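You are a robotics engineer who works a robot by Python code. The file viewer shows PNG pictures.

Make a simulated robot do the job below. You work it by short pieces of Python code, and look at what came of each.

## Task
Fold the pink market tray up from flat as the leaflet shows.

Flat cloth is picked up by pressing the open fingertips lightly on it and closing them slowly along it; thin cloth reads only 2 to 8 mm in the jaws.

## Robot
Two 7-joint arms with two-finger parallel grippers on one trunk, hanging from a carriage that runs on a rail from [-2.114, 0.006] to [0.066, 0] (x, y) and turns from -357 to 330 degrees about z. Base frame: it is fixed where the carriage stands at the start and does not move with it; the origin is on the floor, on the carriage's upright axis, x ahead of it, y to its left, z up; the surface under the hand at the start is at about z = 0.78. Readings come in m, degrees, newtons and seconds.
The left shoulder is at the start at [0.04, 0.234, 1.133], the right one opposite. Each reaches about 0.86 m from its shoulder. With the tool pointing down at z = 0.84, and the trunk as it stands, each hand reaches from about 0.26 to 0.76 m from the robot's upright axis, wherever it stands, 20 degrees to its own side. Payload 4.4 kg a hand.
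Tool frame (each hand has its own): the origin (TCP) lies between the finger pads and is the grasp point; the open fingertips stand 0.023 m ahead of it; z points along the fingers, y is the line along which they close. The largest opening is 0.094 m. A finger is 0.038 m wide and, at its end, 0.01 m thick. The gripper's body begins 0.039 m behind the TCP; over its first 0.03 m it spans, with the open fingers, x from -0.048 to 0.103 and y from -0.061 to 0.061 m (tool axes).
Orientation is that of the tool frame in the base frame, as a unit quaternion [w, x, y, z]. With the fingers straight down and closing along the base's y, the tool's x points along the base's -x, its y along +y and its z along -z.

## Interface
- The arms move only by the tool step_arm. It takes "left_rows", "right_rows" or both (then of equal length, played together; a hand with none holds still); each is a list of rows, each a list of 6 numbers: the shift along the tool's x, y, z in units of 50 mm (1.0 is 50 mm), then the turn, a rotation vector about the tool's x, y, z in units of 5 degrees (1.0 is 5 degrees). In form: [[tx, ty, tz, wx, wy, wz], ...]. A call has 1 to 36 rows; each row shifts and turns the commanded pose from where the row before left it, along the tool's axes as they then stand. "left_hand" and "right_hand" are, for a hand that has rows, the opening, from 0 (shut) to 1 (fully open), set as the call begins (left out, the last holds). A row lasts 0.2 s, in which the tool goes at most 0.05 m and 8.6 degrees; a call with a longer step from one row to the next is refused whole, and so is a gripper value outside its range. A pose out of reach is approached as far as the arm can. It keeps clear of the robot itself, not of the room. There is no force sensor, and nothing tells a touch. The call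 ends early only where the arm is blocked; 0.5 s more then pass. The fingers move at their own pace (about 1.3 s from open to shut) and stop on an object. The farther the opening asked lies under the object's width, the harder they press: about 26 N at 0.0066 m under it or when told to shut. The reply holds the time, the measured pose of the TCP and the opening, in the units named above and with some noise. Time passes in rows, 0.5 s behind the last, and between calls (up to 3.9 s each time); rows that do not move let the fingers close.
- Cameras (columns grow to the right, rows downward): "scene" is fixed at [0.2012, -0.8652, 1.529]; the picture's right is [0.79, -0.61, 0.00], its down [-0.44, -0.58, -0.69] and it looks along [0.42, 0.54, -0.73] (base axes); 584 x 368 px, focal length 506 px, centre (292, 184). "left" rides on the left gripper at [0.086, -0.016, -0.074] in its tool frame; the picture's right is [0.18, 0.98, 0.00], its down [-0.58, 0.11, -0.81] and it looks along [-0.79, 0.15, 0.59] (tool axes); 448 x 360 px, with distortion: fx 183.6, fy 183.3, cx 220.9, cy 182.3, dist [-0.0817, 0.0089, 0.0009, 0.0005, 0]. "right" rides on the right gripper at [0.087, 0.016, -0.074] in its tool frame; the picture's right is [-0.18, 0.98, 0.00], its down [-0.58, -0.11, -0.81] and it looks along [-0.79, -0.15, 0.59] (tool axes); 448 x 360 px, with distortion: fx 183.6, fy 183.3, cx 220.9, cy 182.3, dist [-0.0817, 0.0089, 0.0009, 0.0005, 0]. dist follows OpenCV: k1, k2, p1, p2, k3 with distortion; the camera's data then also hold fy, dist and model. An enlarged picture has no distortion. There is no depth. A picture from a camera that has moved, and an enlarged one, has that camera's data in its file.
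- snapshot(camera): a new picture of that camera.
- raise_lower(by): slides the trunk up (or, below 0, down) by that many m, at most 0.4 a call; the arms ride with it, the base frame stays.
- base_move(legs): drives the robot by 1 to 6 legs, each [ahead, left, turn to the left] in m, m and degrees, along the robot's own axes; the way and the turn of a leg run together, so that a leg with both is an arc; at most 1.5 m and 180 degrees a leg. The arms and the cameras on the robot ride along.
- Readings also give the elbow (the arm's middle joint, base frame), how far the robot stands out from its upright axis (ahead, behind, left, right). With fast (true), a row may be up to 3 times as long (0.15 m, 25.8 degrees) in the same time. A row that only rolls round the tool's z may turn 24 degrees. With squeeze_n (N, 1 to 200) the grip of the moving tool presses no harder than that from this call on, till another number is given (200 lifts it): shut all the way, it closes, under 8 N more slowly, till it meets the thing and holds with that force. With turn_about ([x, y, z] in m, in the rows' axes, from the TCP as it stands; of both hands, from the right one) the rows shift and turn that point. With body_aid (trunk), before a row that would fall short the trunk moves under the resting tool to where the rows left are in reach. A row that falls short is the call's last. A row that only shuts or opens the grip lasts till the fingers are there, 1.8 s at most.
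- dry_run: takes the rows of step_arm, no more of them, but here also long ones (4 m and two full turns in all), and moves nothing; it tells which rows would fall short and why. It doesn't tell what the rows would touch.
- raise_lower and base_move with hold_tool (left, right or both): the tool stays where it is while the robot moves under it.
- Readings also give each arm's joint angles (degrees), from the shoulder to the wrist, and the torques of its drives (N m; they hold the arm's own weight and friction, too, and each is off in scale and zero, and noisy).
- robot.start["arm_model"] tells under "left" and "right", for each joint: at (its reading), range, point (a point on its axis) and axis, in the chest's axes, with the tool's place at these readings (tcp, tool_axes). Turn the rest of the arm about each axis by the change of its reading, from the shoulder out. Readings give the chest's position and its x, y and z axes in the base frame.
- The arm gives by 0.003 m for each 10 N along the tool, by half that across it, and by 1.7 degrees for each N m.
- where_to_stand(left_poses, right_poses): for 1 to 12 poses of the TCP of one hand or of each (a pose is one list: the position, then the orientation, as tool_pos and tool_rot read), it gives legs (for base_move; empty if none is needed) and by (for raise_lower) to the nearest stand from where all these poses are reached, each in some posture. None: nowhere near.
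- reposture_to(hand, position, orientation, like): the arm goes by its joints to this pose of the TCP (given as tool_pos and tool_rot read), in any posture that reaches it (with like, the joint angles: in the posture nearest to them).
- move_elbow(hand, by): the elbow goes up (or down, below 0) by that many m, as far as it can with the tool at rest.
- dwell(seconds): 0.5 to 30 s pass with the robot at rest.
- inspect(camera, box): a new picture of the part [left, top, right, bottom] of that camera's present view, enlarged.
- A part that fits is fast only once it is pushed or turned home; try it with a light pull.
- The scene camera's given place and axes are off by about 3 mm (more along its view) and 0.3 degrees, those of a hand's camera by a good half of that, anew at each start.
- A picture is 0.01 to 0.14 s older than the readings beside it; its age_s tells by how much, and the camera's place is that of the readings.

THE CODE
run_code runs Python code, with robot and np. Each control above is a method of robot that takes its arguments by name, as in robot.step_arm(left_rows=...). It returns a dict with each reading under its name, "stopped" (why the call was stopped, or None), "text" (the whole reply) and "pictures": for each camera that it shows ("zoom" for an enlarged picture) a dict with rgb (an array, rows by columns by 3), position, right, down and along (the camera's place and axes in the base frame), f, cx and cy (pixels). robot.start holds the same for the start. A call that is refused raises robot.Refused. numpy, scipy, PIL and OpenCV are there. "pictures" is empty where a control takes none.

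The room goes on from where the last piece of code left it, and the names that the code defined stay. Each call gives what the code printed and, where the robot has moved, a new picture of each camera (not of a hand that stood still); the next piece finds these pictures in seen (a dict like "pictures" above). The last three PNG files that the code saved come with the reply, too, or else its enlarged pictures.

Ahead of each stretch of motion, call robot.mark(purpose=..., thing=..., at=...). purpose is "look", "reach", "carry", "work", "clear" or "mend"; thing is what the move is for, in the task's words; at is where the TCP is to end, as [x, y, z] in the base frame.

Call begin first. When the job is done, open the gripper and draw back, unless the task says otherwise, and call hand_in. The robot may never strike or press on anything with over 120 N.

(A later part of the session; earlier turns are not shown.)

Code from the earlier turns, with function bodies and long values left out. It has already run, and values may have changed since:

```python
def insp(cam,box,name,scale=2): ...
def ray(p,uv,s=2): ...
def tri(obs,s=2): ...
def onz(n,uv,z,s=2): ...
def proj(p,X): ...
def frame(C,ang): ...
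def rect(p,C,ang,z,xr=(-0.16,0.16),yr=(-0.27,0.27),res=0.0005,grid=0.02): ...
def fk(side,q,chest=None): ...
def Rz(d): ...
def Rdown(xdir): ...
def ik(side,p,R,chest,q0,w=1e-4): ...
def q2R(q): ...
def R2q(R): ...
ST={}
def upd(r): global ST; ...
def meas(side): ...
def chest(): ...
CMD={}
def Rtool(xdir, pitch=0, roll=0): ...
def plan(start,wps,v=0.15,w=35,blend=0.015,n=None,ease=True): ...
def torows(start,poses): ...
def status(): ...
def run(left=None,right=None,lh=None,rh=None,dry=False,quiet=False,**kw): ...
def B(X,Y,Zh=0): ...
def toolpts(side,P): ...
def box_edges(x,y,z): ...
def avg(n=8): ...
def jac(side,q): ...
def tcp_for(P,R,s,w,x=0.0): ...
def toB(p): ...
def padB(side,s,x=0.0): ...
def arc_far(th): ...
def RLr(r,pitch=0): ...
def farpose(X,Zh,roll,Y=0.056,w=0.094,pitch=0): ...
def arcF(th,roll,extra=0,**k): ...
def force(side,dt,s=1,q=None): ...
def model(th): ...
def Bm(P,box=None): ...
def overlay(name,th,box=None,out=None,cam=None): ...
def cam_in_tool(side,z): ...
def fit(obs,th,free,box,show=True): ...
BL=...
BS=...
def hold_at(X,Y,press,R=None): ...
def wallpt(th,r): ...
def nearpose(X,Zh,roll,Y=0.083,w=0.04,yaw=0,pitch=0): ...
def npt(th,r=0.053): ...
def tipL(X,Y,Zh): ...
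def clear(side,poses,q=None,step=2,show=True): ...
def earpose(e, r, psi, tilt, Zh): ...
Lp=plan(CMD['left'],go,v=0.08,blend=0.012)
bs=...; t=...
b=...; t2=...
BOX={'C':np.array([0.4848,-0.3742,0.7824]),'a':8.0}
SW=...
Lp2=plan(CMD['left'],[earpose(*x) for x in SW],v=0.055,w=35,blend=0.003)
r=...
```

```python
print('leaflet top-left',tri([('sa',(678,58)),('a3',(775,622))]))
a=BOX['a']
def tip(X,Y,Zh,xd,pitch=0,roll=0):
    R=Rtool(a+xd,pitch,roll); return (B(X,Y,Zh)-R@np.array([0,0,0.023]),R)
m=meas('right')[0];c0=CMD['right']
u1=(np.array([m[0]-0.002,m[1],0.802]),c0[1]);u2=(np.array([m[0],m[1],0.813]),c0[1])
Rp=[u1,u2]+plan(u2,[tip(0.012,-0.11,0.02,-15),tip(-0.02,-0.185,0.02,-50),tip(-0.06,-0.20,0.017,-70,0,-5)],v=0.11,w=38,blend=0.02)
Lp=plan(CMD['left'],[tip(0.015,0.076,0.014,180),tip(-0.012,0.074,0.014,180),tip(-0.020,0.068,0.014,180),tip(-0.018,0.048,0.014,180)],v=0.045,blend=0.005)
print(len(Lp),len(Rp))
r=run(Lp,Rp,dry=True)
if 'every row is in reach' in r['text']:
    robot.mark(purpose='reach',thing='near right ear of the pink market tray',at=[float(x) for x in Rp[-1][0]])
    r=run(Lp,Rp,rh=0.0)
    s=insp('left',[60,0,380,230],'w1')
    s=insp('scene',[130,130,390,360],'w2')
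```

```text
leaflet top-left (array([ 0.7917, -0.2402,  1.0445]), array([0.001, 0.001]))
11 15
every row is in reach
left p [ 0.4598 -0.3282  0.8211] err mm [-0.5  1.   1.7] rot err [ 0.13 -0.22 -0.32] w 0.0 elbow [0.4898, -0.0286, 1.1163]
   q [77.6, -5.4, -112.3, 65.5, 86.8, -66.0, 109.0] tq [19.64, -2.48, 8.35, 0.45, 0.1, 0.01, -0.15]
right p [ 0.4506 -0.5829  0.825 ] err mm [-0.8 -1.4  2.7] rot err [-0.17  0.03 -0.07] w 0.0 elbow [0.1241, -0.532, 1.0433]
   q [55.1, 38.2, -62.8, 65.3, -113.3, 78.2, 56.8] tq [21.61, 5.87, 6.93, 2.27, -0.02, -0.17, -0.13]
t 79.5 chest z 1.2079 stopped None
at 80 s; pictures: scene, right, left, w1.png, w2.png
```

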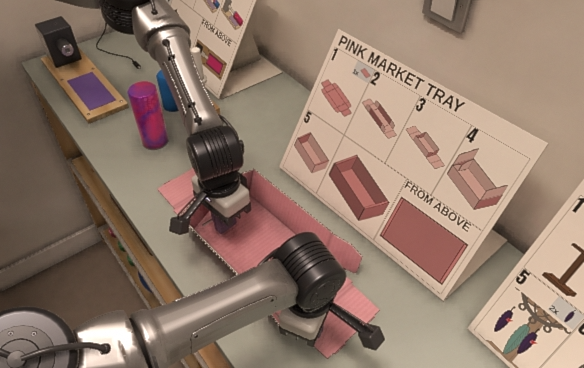

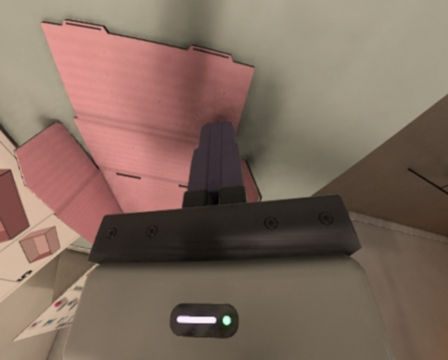

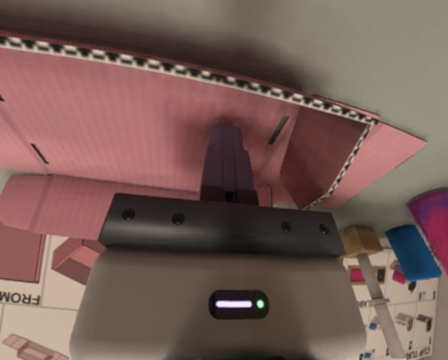

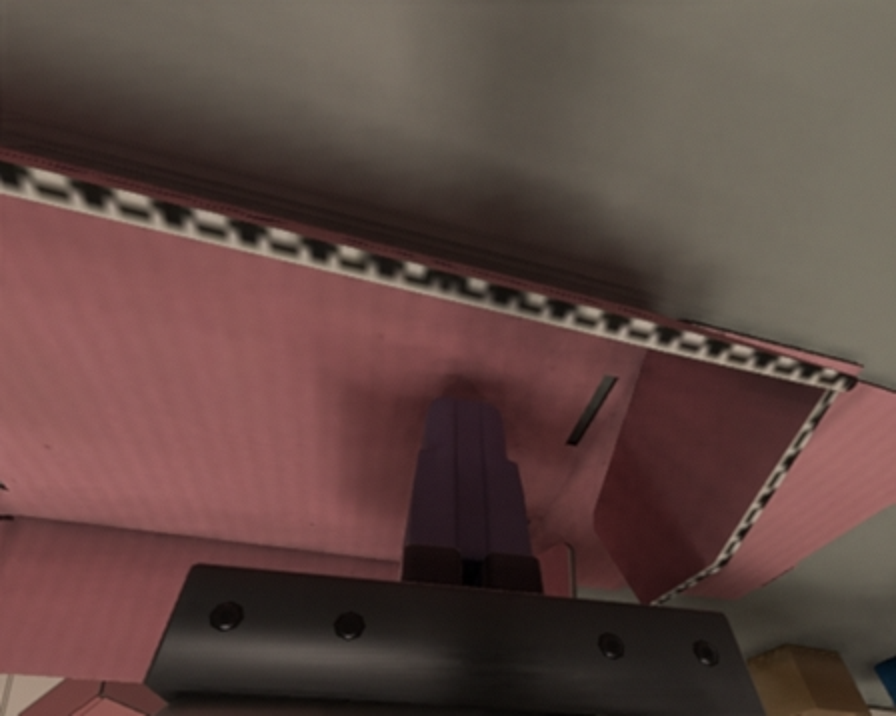

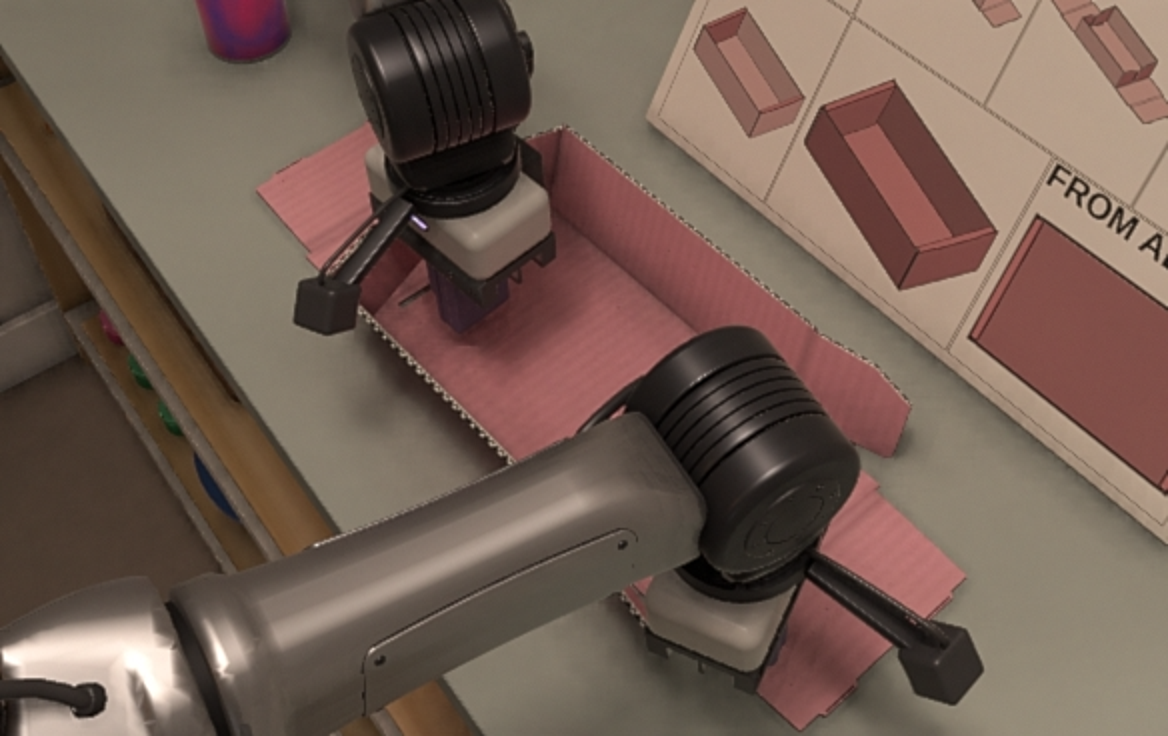

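```python
s=insp('right',[0,0,300,240],'w3')
t,bs=fit([('w2','IL',2,(257,190)),('w2','EL',2,(308,256)),('w2','IR',1,(966,579)),('w2','IR',2,(801,730)),('w2','ER',1,(879,487)),('w2','FR',3,(910,406)),('w2','F',1,(565,127)),('w2','F',2,(817,328)),('w2','N',1,(357,309)),('w2','slotNL',2,(401,305))],{'F':82,'FR':-18,'N':70,'NL':83,'FL':80,'NR':-9},['x','y','a','F','FR','N'],BS)
overlay('w2',t,bs)
t2,b=fit([('w1','slotNL',2,(617,378)),('w1','slotNL',3,(577,445)),('w1','slotNL',1,(606,376)),('w1','N',1,(855,382)),('w1','NL',2,(716,568)),('w1','EL',2,(862,364)),('w1','F',2,(103,681))],t,['x','y','z','a','N','NL','F'],BL)
overlay('w1',t2,b)
```

```text
{'F': np.float64(77.7), 'FR': np.float64(-17.4), 'N': np.float64(68.4), 'NL': 83, 'FL': 80, 'NR': -9} {'C': array([ 0.4909, -0.389 ,  0.782 ]), 'a': np.float64(5.242390338445476)} res [  1.1   3.2   1.5   3.6   8.1  -0.3   5.8   5.7   6.3   0.2   4.9   3.2  -1.   -0.7   0.6   3.5 -30.4 -30.3   1.6   1.2]
{'F': np.float64(38.4), 'FR': np.float64(-17.4), 'N': np.float64(67.0), 'NL': np.float64(89.1), 'FL': 80, 'NR': -9} {'C': array([ 0.5034, -0.3758,  0.7798]), 'a': np.float64(10.346908471706644)} res [  3.2  10.6   8.9   9.5   0.7  10.9 -10.1  -4.6   0.2  -3.   13.9  -7.8  -9.7 -12.2]
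at 80 s; pictures: w3.png, w2o.png, w1o.png
```

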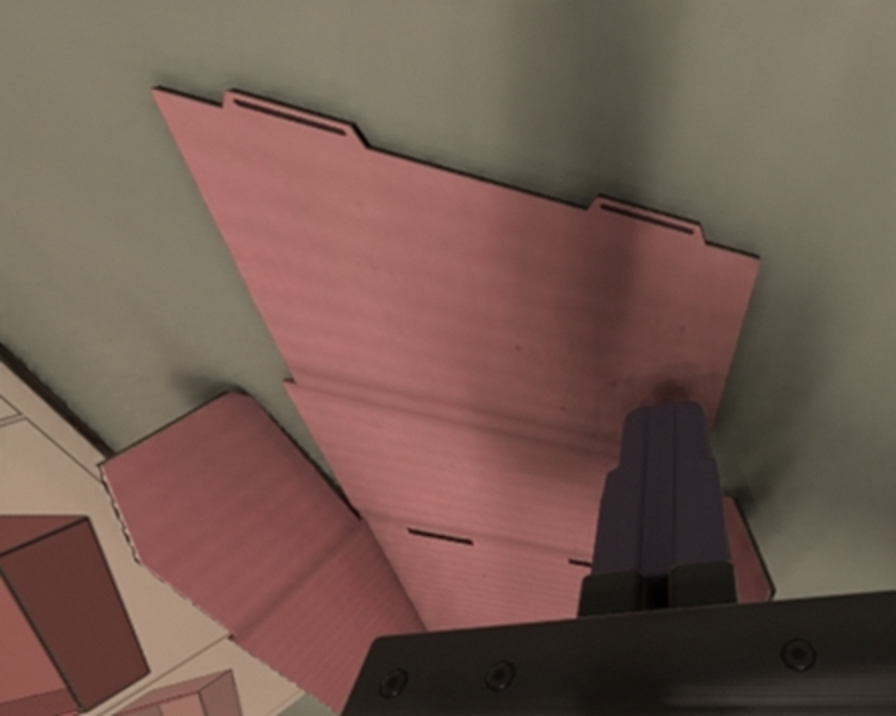

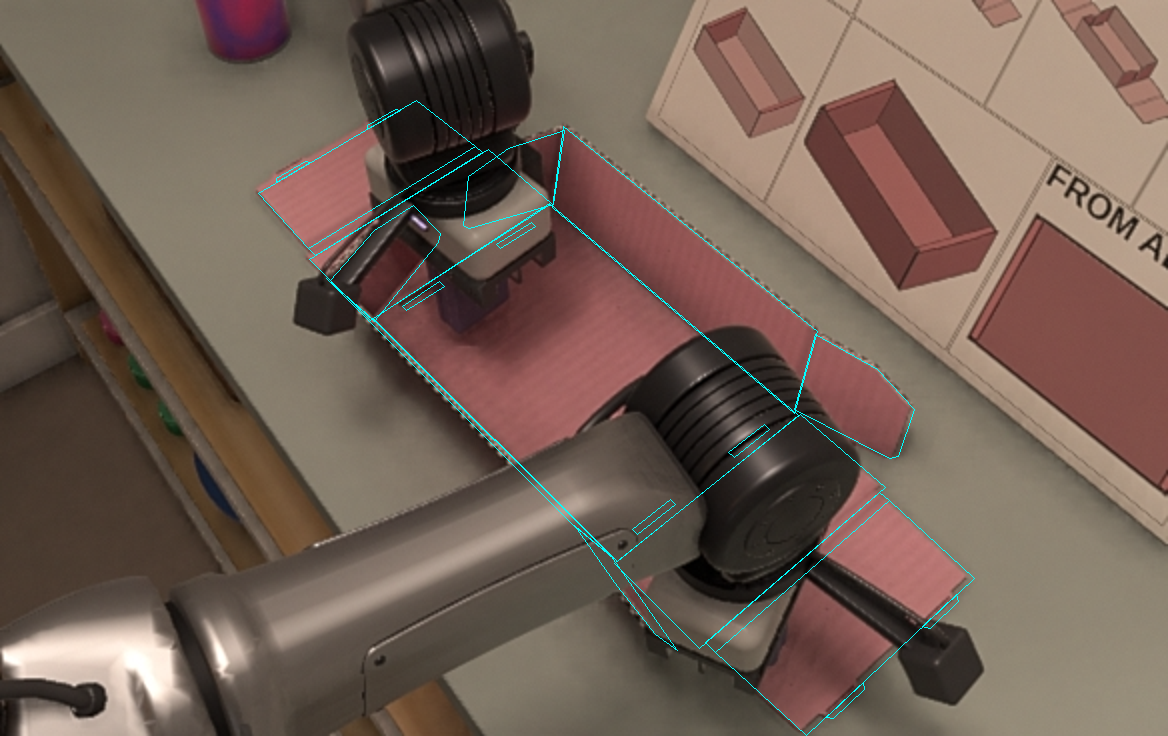

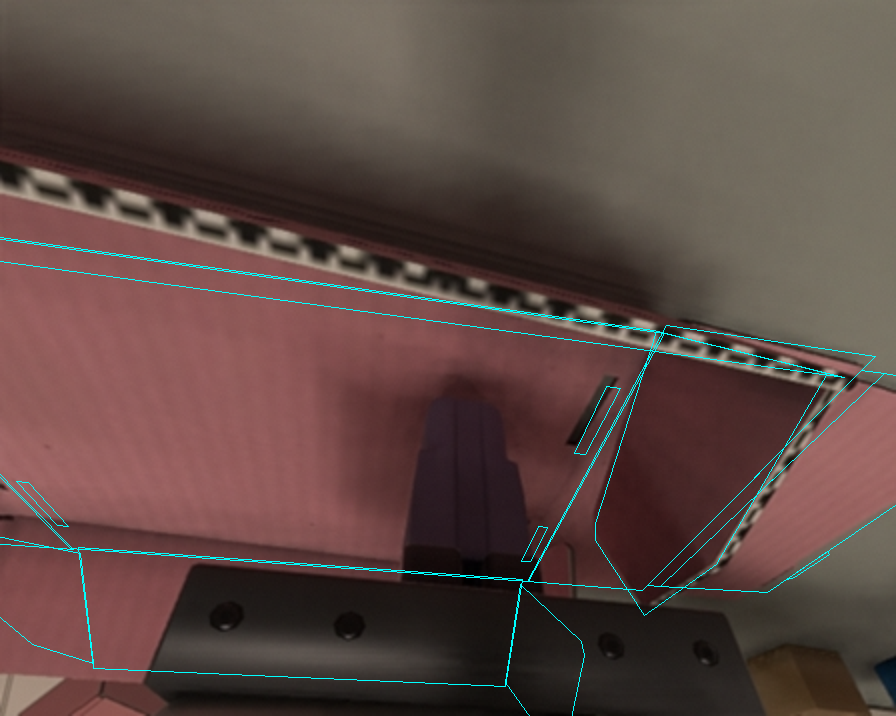

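```python
t,bs=fit([('w2','IL',2,(257,190)),('w2','EL',2,(308,256)),('w2','IR',1,(966,579)),('w2','IR',2,(801,730)),('w2','ER',1,(879,487)),('w2','FR',3,(910,406)),('w2','F',1,(565,127)),('w2','F',2,(817,328)),('w2','slotNL',2,(401,305))],{'F':82,'FR':-18,'N':70,'NL':83,'FL':80,'NR':-9},['x','y','a','F','FR'],BS)
t2,b=fit([('w1','slotNL',2,(617,378)),('w1','slotNL',3,(577,445)),('w1','slotNL',1,(606,376)),('w1','N',1,(855,382)),('w1','NL',2,(716,568)),('w1','EL',2,(862,364))],t,['x','y','N','NL'],{'C':np.array([0.49,-0.39,0.7795]),'a':bs['a']})
t3,br=fit([('w3','IR',1,(153,90)),('w3','IR',2,(759,259)),('w3','ER',1,(284,380)),('w3','slotFR',2,(408,528)),('w3','slotFR',3,(472,540)),('w3','FR',3,(103,464)),('w3','F',2,(231,637)),('w3','NR',3,(772,594))],t2,['x','y','z','a','F','FR','NR'],bs)
overlay('w3',t3,br);overlay('w1',t2,b)
```

```text
{'F': np.float64(75.8), 'FR': np.float64(-17.8), 'N': 70, 'NL': 83, 'FL': 80, 'NR': -9} {'C': array([ 0.4902, -0.3863,  0.782 ]), 'a': np.float64(4.937914368955855)} res [-0.5 -0.2 -0.7  0.3  2.3 -1.4 -1.3  3.5  1.3 -1.2  1.8  1.2 -0.7 -3.8 -1.3  0.5 -1.2 -1.9]
{'F': np.float64(75.8), 'FR': np.float64(-17.8), 'N': np.float64(70.0), 'NL': np.float64(84.6), 'FL': 80, 'NR': -9} {'C': array([ 0.4916, -0.3844,  0.7795]), 'a': np.float64(4.937914368955855)} res [ 0.4  0.2 -0.9  0.6 -1.6 -0.8  0.5  1.9  0.3 -5.3  0.5  1.9]
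{'F': np.float64(74.7), 'FR': np.float64(-17.8), 'N': np.float64(70.0), 'NL': np.float64(84.6), 'FL': 80, 'NR': np.float64(-10.3)} {'C': array([ 0.4891, -0.3848,  0.7834]), 'a': np.float64(5.038477752762219)} res [ 0.5 -1.   0.7  1.7  0.6  2.6 -0.3 -0.3 -0.3 -0.3 -0.   0.2 -1.9  4.  -0.3 -6.7]
at 80 s; pictures: w3o.png, w1o.png
```

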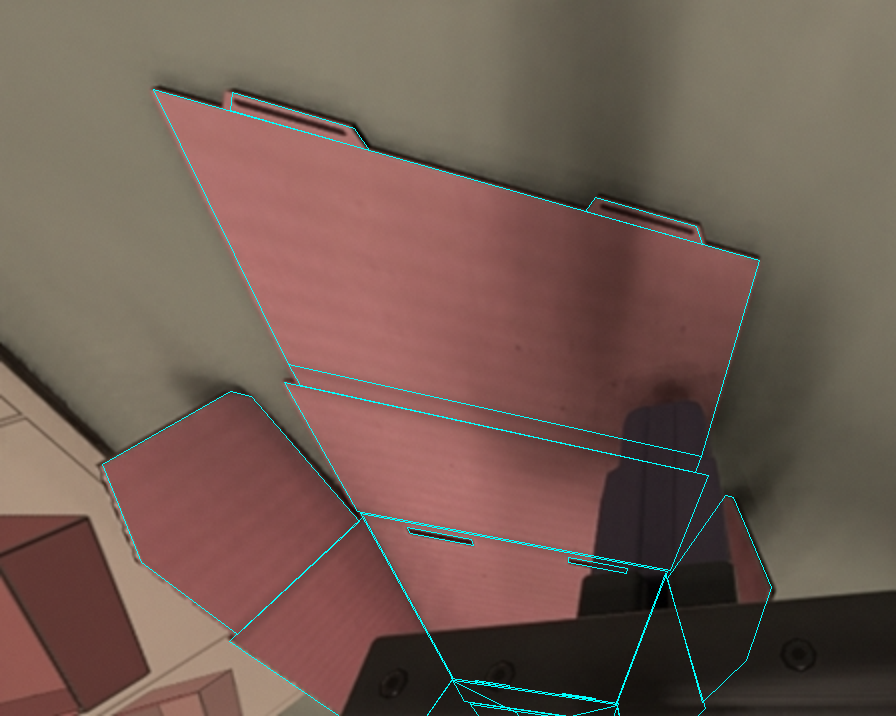

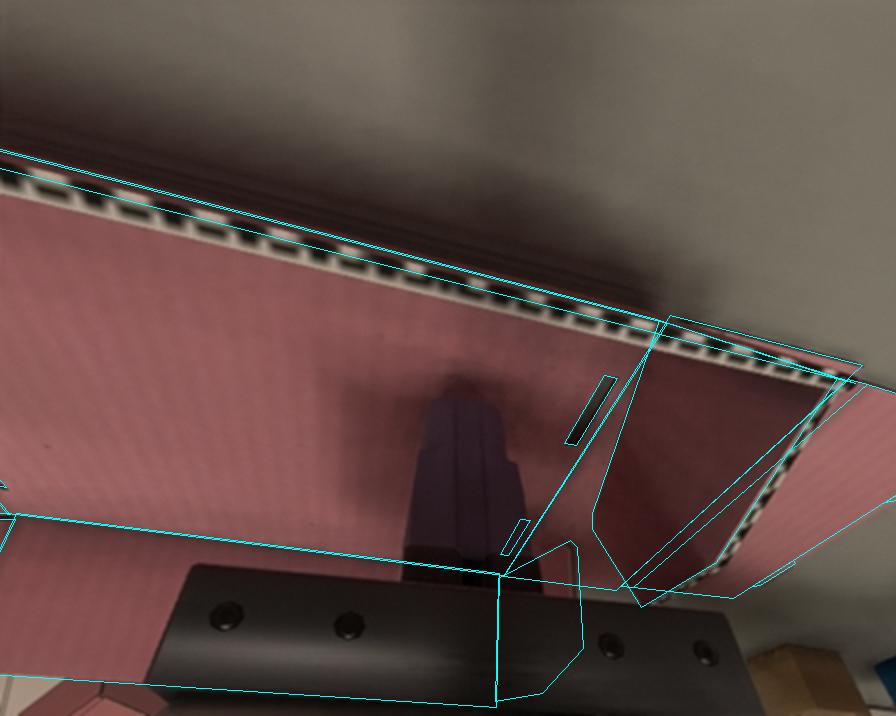

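```python
BOX={'C':np.array([0.4900,-0.3853,0.7824]),'a':5.0};a=BOX['a']
def earNR(e,r,psi,tilt,Zh):
    R=Rtool(a-90+psi,0,-tilt);t=np.radians(e);xh=np.interp(e,[0,90,150],[0.0715,0.072,0.0745])
    P=B(-xh+r*np.sin(t),-0.105-r*np.cos(t),Zh+0.015)
    return (P-R@np.array([-0.018,-0.0125,0.008]),R)
print(toB(CMD['left'][0]),toB(CMD['right'][0]))
Lp=plan(CMD['left'],[tip(-0.004,0.044,0.012,180)],n=4)+[tip(0,0.044,0.008,180),tip(0,0.044,0.003,180),tip(0,0.044,-0.002,180),tip(0,0.044,-0.007,180),tip(0,0.044,-0.010,180)]
Rp=plan(CMD['right'],[tip(-0.085,-0.200,0.013,-85,0,-12),tip(-0.122,-0.197,0.010,-90,0,-15),tip(-0.124,-0.179,0.007,-90,0,-15)],n=9,blend=0.01)
Rp+=plan(Rp[-1],[earNR(*x) for x in SW],v=0.055,w=35,blend=0.003)
print(len(Lp),len(Rp))
r=run(Lp,Rp,dry=True)
if 'every row is in reach' in r['text']:
    robot.mark(purpose='work',thing='near right ear of the pink market tray',at=[float(x) for x in Rp[-1][0]])
    r=run(Lp,Rp,lh=0.08/0.094)
    s=insp('left',[0,0,380,230],'w1')
    s=insp('scene',[130,130,390,360],'w2')
    s=insp('right',[60,0,448,240],'w3')
```

```text
[-0.0247  0.0585  0.037 ] [-0.0555 -0.1921  0.0399]
9 31
every row is in reach
left p [ 0.4856 -0.3417  0.806 ] err mm [-0.6 -0.2 10.6] rot err [ 0.12 -0.11 -0.53] w 0.0797 elbow [0.4703, -0.0428, 1.0979]
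   q [74.5, -8.1, -110.7, 54.4, 87.7, -66.3, 97.5] tq [12.1, -0.99, 2.68, -0.52, -0.72, 1.25, -0.14]
right p [ 0.4529 -0.4649  0.8209] err mm [0.  0.3 1.5] rot err [-0.12  0.11  0.04] w 0.0 elbow [0.1355, -0.5242, 1.0422]
   q [57.8, 36.1, -75.1, 81.0, -114.7, 81.4, 11.2] tq [19.98, 4.81, 7.6, 2.46, 0.02, 0.04, -0.06]
t 86.6 chest z 1.2079 stopped None
at 87 s; pictures: scene, right, left, w1.png, w2.png, w3.png
```

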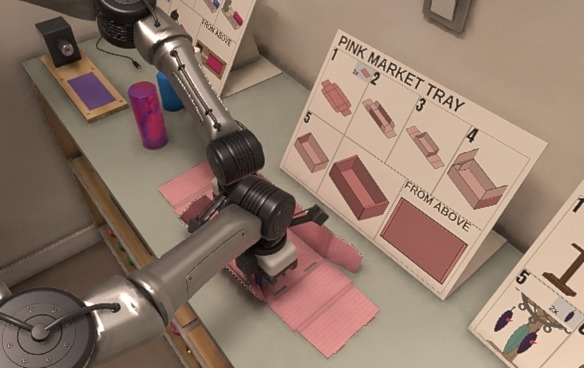

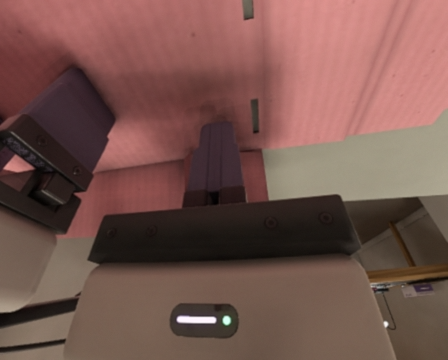

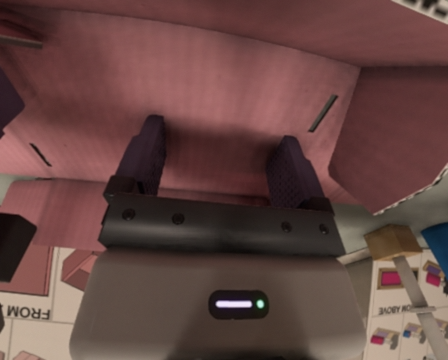

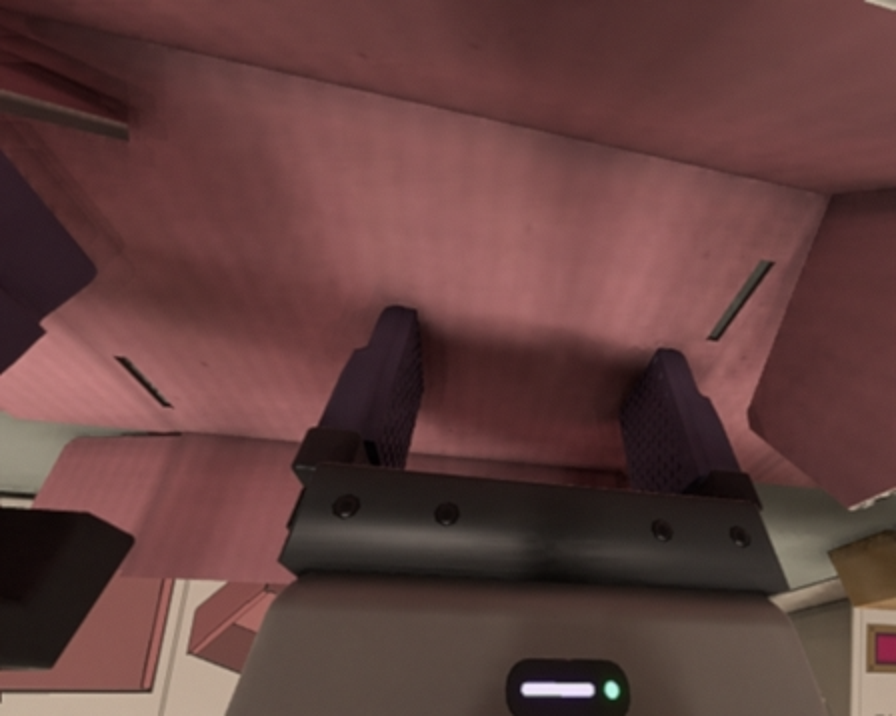

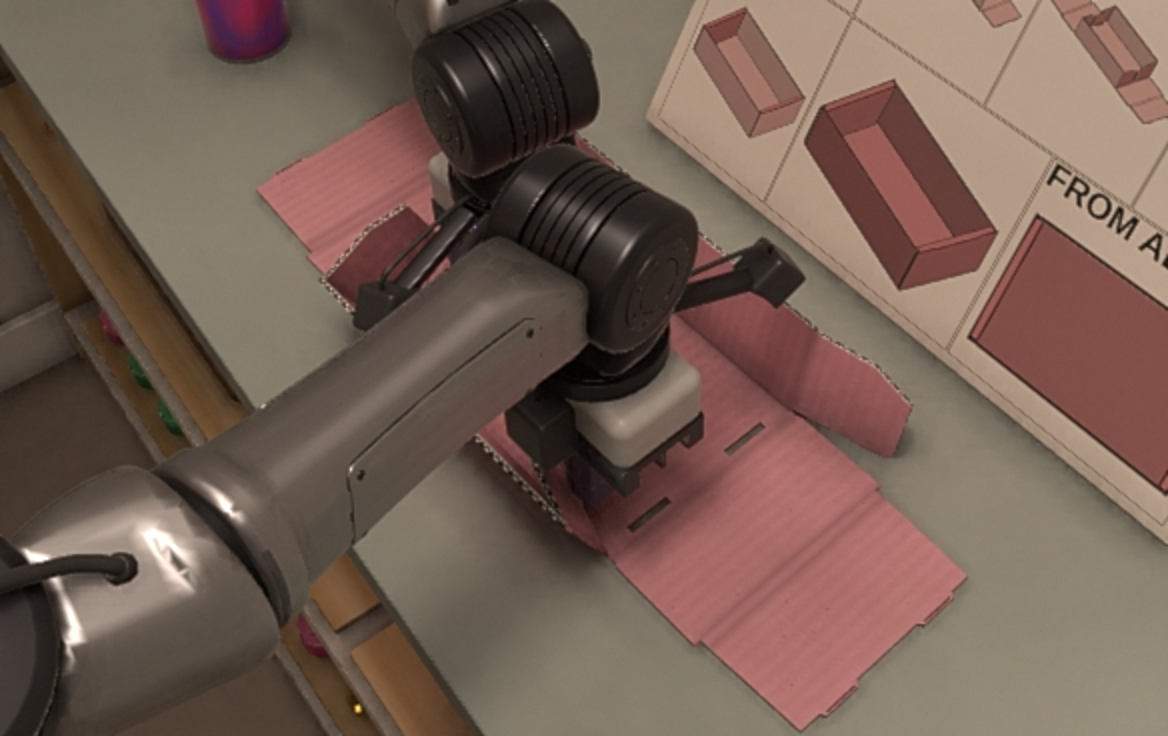

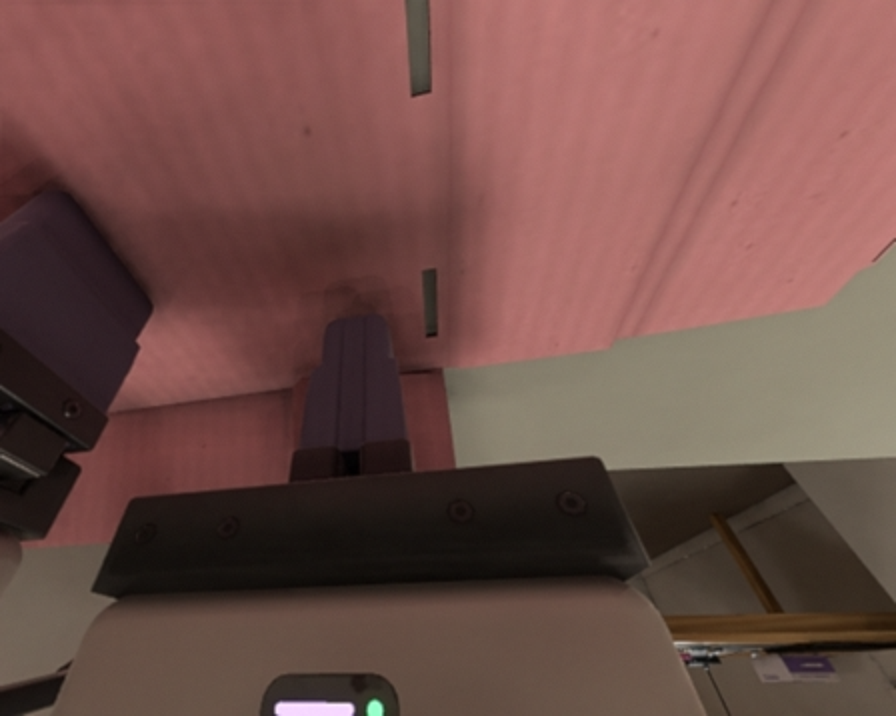

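```python
def earFR(e,r,psi,tilt,Zh):
    R=Rtool(a+90-psi,0,-tilt);t=np.radians(e);xh=np.interp(e,[0,90,150],[0.0705,0.071,0.0735])
    P=B(xh-r*np.sin(t),-0.105-r*np.cos(t),Zh+0.015)
    return (P-R@np.array([0.018,-0.0125,0.008]),R)
def endR(Y,Zh,tilt,w,X=0.0):   # right end: outer finger is tool +y
    R=Rtool(a,0,-tilt);return (tcp_for(B(X,Y,Zh),R,+1,w),R)
keyR=[tip(0.113,-0.196,0.008,90,0,-8),tip(0.115,-0.179,0.008,90,0,-8),earFR(90,0.044,41,0,0.013),earFR(163,0.043,90,0,0.014),endR(-0.25,0,4,0.07),endR(-0.235,0.04,17,0.07)]
keyL=[tip(0,0.044,0,180)]
pl=lambda K:[[float(x) for x in np.r_[p,R2q(R)]] for p,R in K]
print(robot.where_to_stand(left_poses=pl(keyL),right_poses=pl(keyR))['text'])
qL=np.array(ST['left_joint angles']);qR=np.array(ST['right_joint angles'])
for hd in (-20,-16,-12):
  for z in (1.16,1.12,1.08):
    ch=(np.array([0.061,0,z]),Rz(hd));o=[]
    for p,R in keyR:
        q,e=ik('right',p,R,ch,qR);o.append((round(e*1000),round(q[3])))
    q,e=ik('left',*keyL[0],ch,qL)
    print(hd,z,o,'L',round(e*1000),q.round(0),fk('left',q,ch)[2][3].round(2))
```

```text
legs: None
by: None
-20 1.16 [(25, 10), (19, 10), (0, 72), (0, 75), (0, 56), (0, 52)] L 0 [  78.  -16. -109.   52.   90.  -71.   95.] [ 0.45 -0.03  1.07]
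-20 1.12 [(18, 10), (12, 10), (0, 75), (0, 78), (0, 60), (0, 56)] L 0 [  82.  -14. -107.   57.   91.  -73.   97.] [ 0.47 -0.03  1.06]
-20 1.08 [(12, 10), (6, 10), (0, 78), (0, 81), (0, 63), (0, 58)] L 0 [  85.  -13. -104.   60.   93.  -76.   98.] [ 0.47 -0.02  1.04]
-16 1.16 [(13, 10), (7, 10), (0, 76), (0, 79), (0, 61), (0, 58)] L 0 [  76.  -22. -108.   45.   90.  -72.   90.] [ 0.43 -0.04  1.07]
-16 1.12 [(6, 10), (0, 11), (0, 80), (0, 83), (0, 65), (0, 61)] L 0 [  80.  -20. -106.   50.   91.  -74.   93.] [ 0.44 -0.03  1.05]
-16 1.08 [(0, 10), (0, 27), (0, 82), (0, 85), (0, 68), (0, 63)] L 0 [  84.  -19. -104.   54.   93.  -77.   94.] [ 0.45 -0.02  1.04]
-12 1.16 [(2, 10), (0, 24), (0, 81), (0, 84), (0, 66), (0, 63)] L 11 [ 67. -23. -90.  46.  68. -80.  87.] [ 0.41 -0.01  1.03]
-12 1.12 [(0, 27), (0, 34), (0, 84), (0, 87), (0, 70), (0, 66)] L 7 [ 71. -23. -90.  48.  72. -83.  89.] [ 0.42 -0.02  1.01]
-12 1.08 [(0, 34), (0, 39), (0, 86), (0, 89), (0, 72), (0, 68)] L 3 [ 76. -23. -90.  50.  76. -85.  90.] [ 0.43 -0.02  1.  ]
at 87 s; pictures: scene
```

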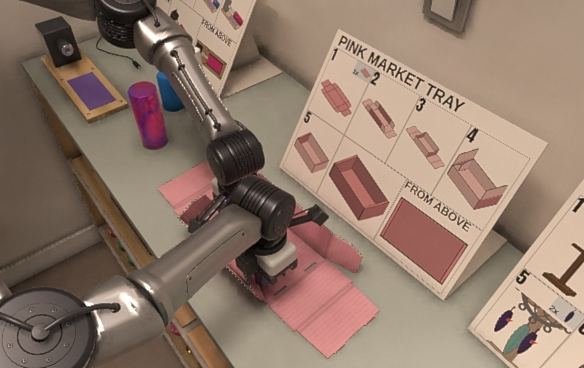

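```python
BOX0=dict(BOX)
BOX={'C':np.array([0.427,-0.370,0.7824]),'a':5.0}
SWF=[(-22,0.058,0,0,0.008),(0,0.056,0,0,0.008),(15,0.054,1,1,0.008),(30,0.052,5,2,0.009),(45,0.05,12,2,0.010),(60,0.048,20,2,0.011),(75,0.046,30,1,0.012),(90,0.044,41,0,0.013),(105,0.043,52,0,0.014),(120,0.043,63,0,0.014),(135,0.043,73,0,0.014),(150,0.043,83,0,0.014),(163,0.043,90,0,0.014)]
K=[tip(0.0,-0.19,0.015,45),tip(0.06,-0.196,0.012,75,0,4),tip(0.108,-0.194,0.009,90,0,4),tip(0.116,-0.179,0.008,90,0,2)]+[earFR(*x) for x in SWF[::3]]+[endR(-0.25,0,4,0.07),endR(-0.235,0.04,17,0.07)]
r=run(None,K,dry=True)
q=qR
for p,R in K:
    q,e=ik('right',p,R,chest(),q);print(round(e*1000),q.round(0))
q,e=ik('left',*tip(-0.046,0.044,0.003,180),chest(),qL);print(e,q.round(0),fk('left',q,chest())[2][3])
BOX=BOX0
```

```text
every row is in reach
0 [  61.   40.  -77.   70. -109.   77.  -47.]
0 [  64.   31.  -78.   56. -108.   72.  -82.]
0 [  67.   20.  -78.   36. -105.   71. -106.]
0 [  67.   17.  -78.   34. -106.   73. -105.]
0 [  67.   19.  -80.   37. -106.   74. -103.]
0 [  65.   29.  -80.   57. -107.   78.  -89.]
0 [  61.   35.  -77.   71. -110.   79.  -56.]
0 [  58.   35.  -74.   79. -115.   82.  -17.]
0 [  56.   31.  -71.   78. -118.   84.   11.]
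0 [  57.   36.  -66.   60. -110.   80.  -13.]
0 [ 59.  37. -61.  58. -99.  89. -17.]
5.342208426046793e-08 [  76.   -9. -113.   73.   81.  -66.  119.] [ 0.4707 -0.0471  1.1049]
at 87 s; pictures: scene
```

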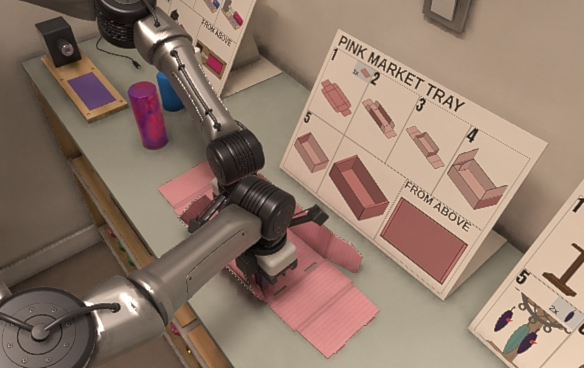

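```python
Rp=plan(CMD['right'],[tip(-0.028,-0.094,0.014,0),tip(-0.022,-0.125,0.014,5),tip(-0.015,-0.165,0.016,22),tip(-0.012,-0.186,0.016,45)],v=0.065,w=30,blend=0.01)
l1=tip(0,0.044,-0.003,180);l2=tip(-0.001,0.044,0.0035,180);l3=tip(-0.046,0.044,0.0035,180)
NEW=np.array([0.427,-0.370,0.7824]);dv=NEW-BOX['C']
l4=(tip(-0.048,0.044,0.0035,180)[0]+dv,l3[1])
Lp=[CMD['left']]*5+[l1,l2]+plan(l2,[l3,l4],v=0.055,blend=0.005)
BOX={'C':NEW,'a':5.0}
Lp+=plan(Lp[-1],[tip(-0.002,0.044,0.005,180)],n=5)+[tip(0,0.044,-0.001,180),tip(0,0.044,-0.006,180),tip(0,0.044,-0.010,180)]
print(len(Lp),len(Rp))
r=run(Lp,Rp,dry=True)
if 'every row is in reach' in r['text']:
    robot.mark(purpose='carry',thing='pink market tray',at=[float(x) for x in Lp[-1][0]])
    r=run(Lp,Rp)
    s=insp('left',[0,0,448,230],'w1')
    s=insp('scene',[110,140,370,368],'w2')
    s=insp('right',[60,0,448,240],'w3')
```

```text
28 14
every row is in reach
left p [ 0.4225 -0.326   0.8068] err mm [-0.7  0.2 11.4] rot err [ 0.12 -0.11 -0.41] w 0.0798 elbow [0.478, -0.0369, 1.1099]
   q [76.2, -6.7, -113.6, 69.1, 84.3, -64.9, 111.7] tq [10.38, 0.02, 1.51, -2.01, -0.99, 0.82, -0.16]
right p [ 0.4924 -0.5731  0.822 ] err mm [-1.9 -1.5  0.6] rot err [ 0.31  0.15 -0.2 ] w 0.0 elbow [0.1834, -0.5123, 1.0685]
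   q [64.6, 30.2, -76.9, 52.0, -107.1, 76.7, -55.5] tq [23.24, 3.46, 6.09, 0.84, 0.0, -0.16, -0.13]
t 92.6 chest z 1.2077 stopped None
at 93 s; pictures: scene, right, left, w1.png, w2.png, w3.png
```

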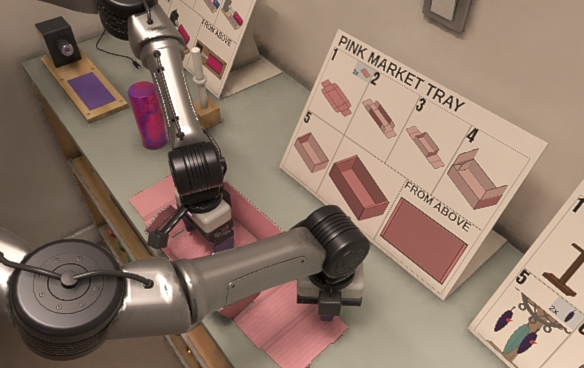

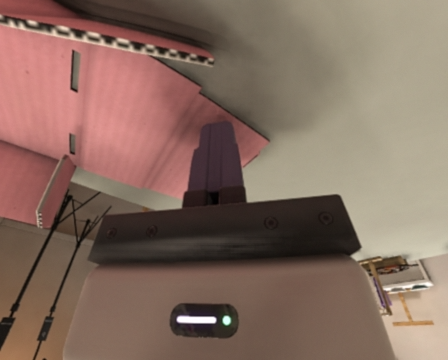

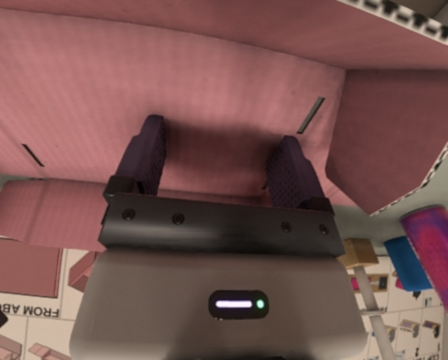

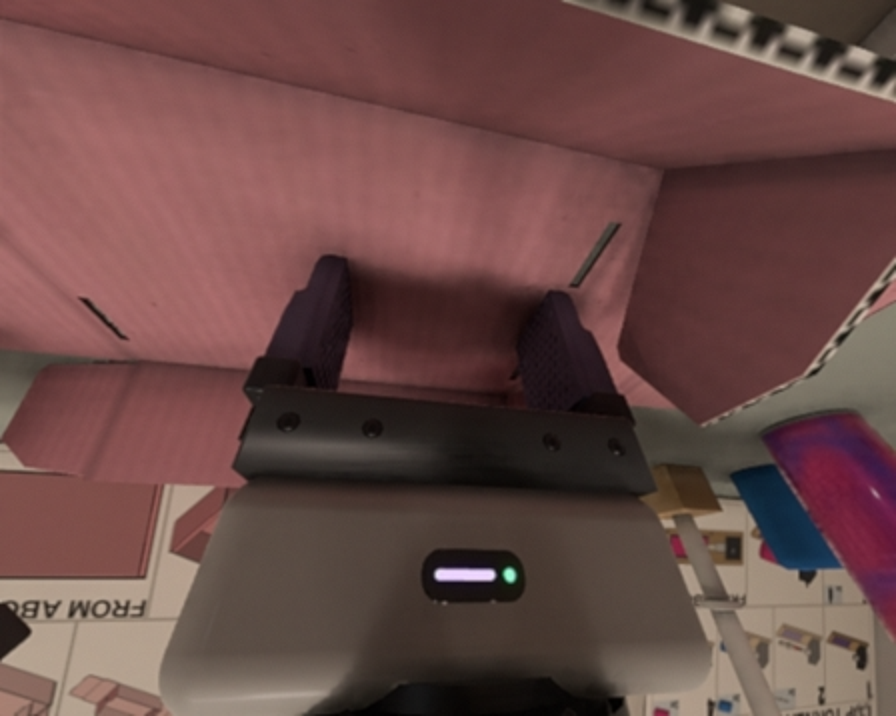

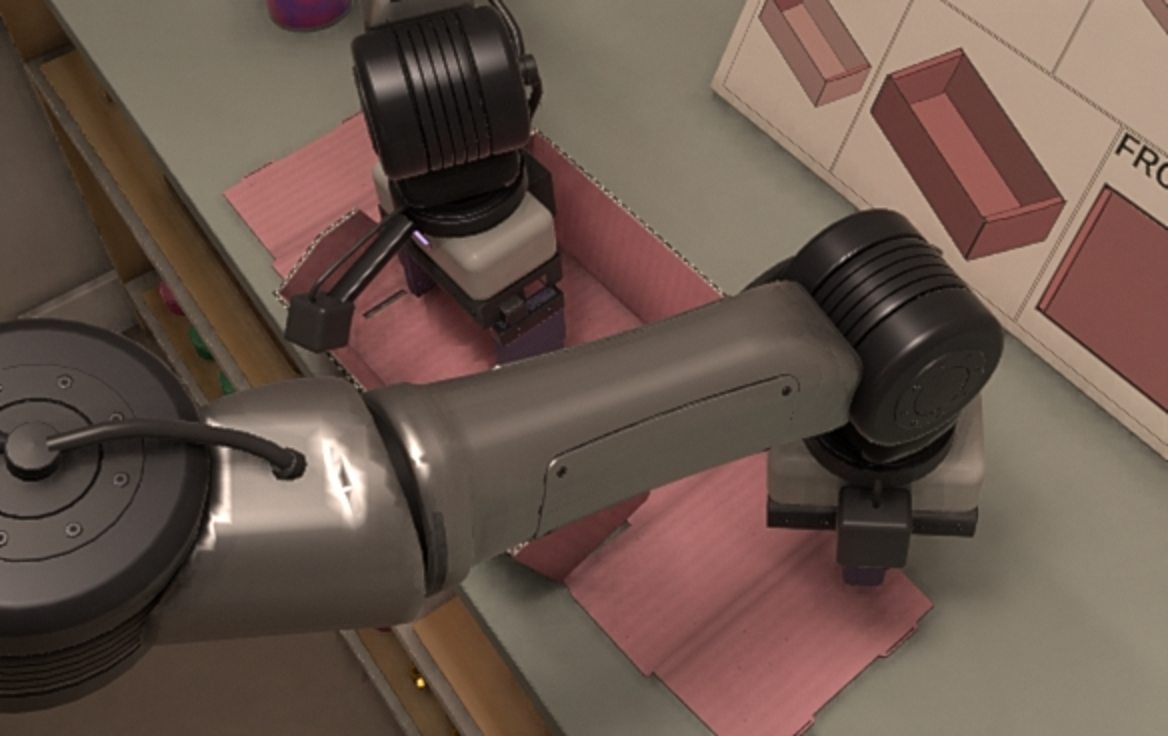

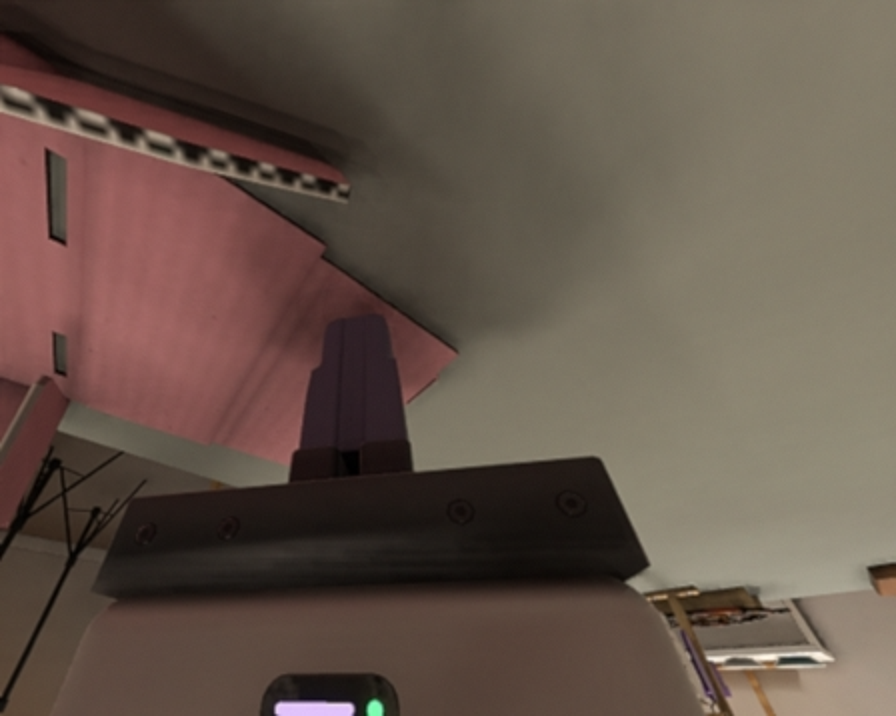

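```python
t,bs=fit([('w2','IL',2,(224,194)),('w2','EL',2,(273,267)),('w2','IR',1,(933,604)),('w2','ER',2,(647,676)),('w2','F',1,(535,131)),('w2','slotNL',2,(366,318)),('w2','N',1,(276,294)),('w2','N',2,(510,552)),('w2','NR',4,(648,494)),('w2','NL',3,(358,211))],{'F':75,'FR':-18,'N':70,'NL':83,'FL':80,'NR':80},['x','y','a','F','N','NR','NL'],{'C':np.array([0.427,-0.37,0.782]),'a':5})
t3,br=fit([('w3','IR',1,(458,352)),('w3','ER',1,(326,247)),('w3','slotFR',2,(66,160)),('w3','slotFR',3,(66,244)),('w3','slotNR',3,(66,336)),('w3','FR',3,(349,194))],t,['x','y','z','a','FR'],bs)
overlay('w2',t,bs)
```

```text
{'F': np.float64(76.4), 'FR': -18, 'N': np.float64(66.1), 'NL': np.float64(77.0), 'FL': 80, 'NR': np.float64(84.9)} {'C': array([ 0.4293, -0.3781,  0.782 ]), 'a': np.float64(4.775274024954121)} res [-1.2  1.2 -2.  -1.7  2.8  2.8 -0.2  2.2 -0.6 -1.7 -2.5 -3.1 -1.9 -1.7  0.1  3.   3.2 -2.6  1.4 -2.6]
{'F': np.float64(76.4), 'FR': np.float64(-18.8), 'N': np.float64(66.1), 'NL': np.float64(77.0), 'FL': 80, 'NR': np.float64(84.9)} {'C': array([ 0.4306, -0.3756,  0.7833]), 'a': np.float64(4.48080237297582)} res [-0.1  0.8 -0.7 -2.1  0.6  0.2 -0.1  1.4 -0.8 -0.5  0.5  0.1]
at 93 s; pictures: w2o.png
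```

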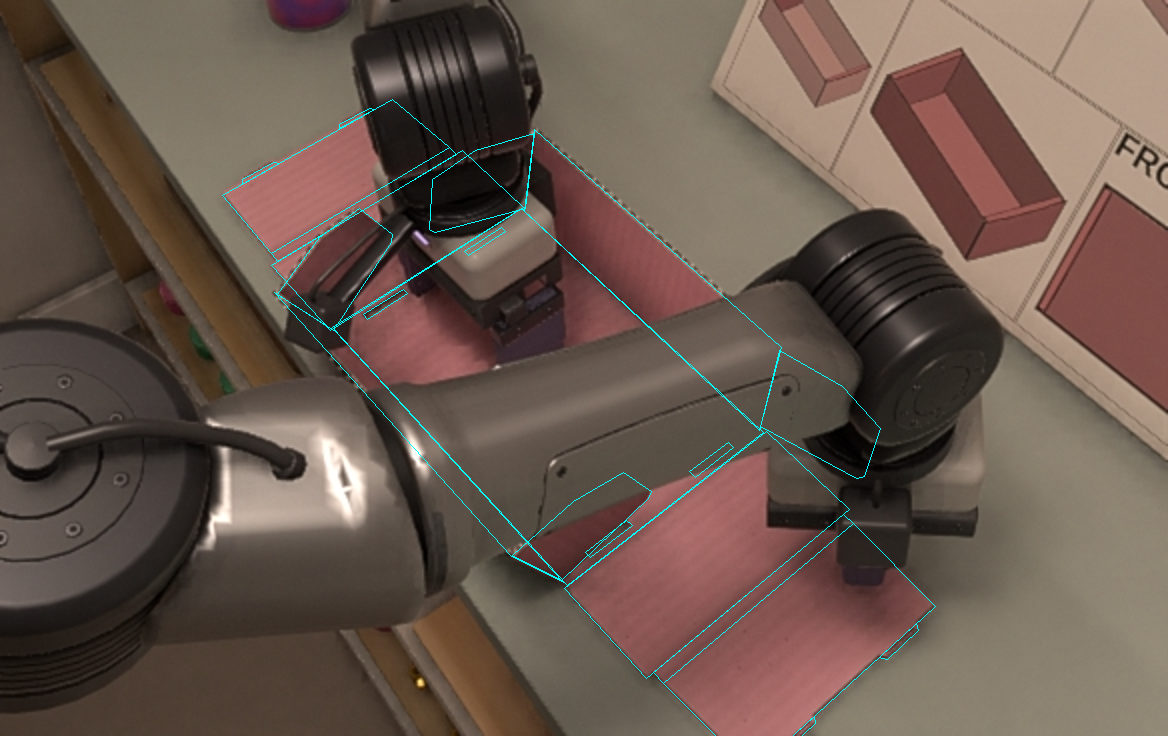

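```python
BOX={'C':np.array([0.430,-0.3768,0.7824]),'a':4.7};a=BOX['a']
print(toB(CMD['right'][0]))
Rp=plan(CMD['right'],[tip(0.085,-0.198,0.011,72,0,3),tip(0.114,-0.194,0.009,88,0,4),tip(0.117,-0.180,0.008,90,0,2)],v=0.06,w=35,blend=0.008)
Rp+=plan(Rp[-1],[earFR(*x) for x in SWF],v=0.055,w=35,blend=0.003)
r=run(None,Rp,dry=True)
if 'every row is in reach' in r['text']:
    robot.mark(purpose='work',thing='far right ear of the pink market tray',at=[float(x) for x in Rp[-1][0]])
    r=run(None,Rp)
    s=insp('left',[0,0,448,230],'w1')
    s=insp('scene',[110,140,370,368],'w2')
    s=insp('right',[60,0,448,240],'w3')
```

```text
[ 0.0481 -0.1994  0.039 ]
every row is in reach
left p [ 0.4226 -0.3262  0.8068] err mm [-0.6 -0.  11.4] rot err [ 0.12 -0.11 -0.41] w 0.0798 elbow [0.4779, -0.0368, 1.1073]
   q [76.2, -6.7, -113.6, 69.1, 84.3, -65.0, 111.6] tq [11.2, 0.1, 2.0, -0.93, -0.86, 0.83, -0.14]
right p [ 0.4791 -0.4522  0.8183] err mm [ 0.1 -2.8 -1.1] rot err [-0.11 -0.   -0.11] w 0.0 elbow [0.1666, -0.512, 1.0436]
   q [58.3, 31.5, -74.4, 76.4, -115.6, 82.2, 11.2] tq [22.16, 2.52, 7.84, 2.54, -0.1, -0.21, -0.06]
t 99.1 chest z 1.2073 stopped None
at 99 s; pictures: scene, right, w1.png, w2.png, w3.png
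```

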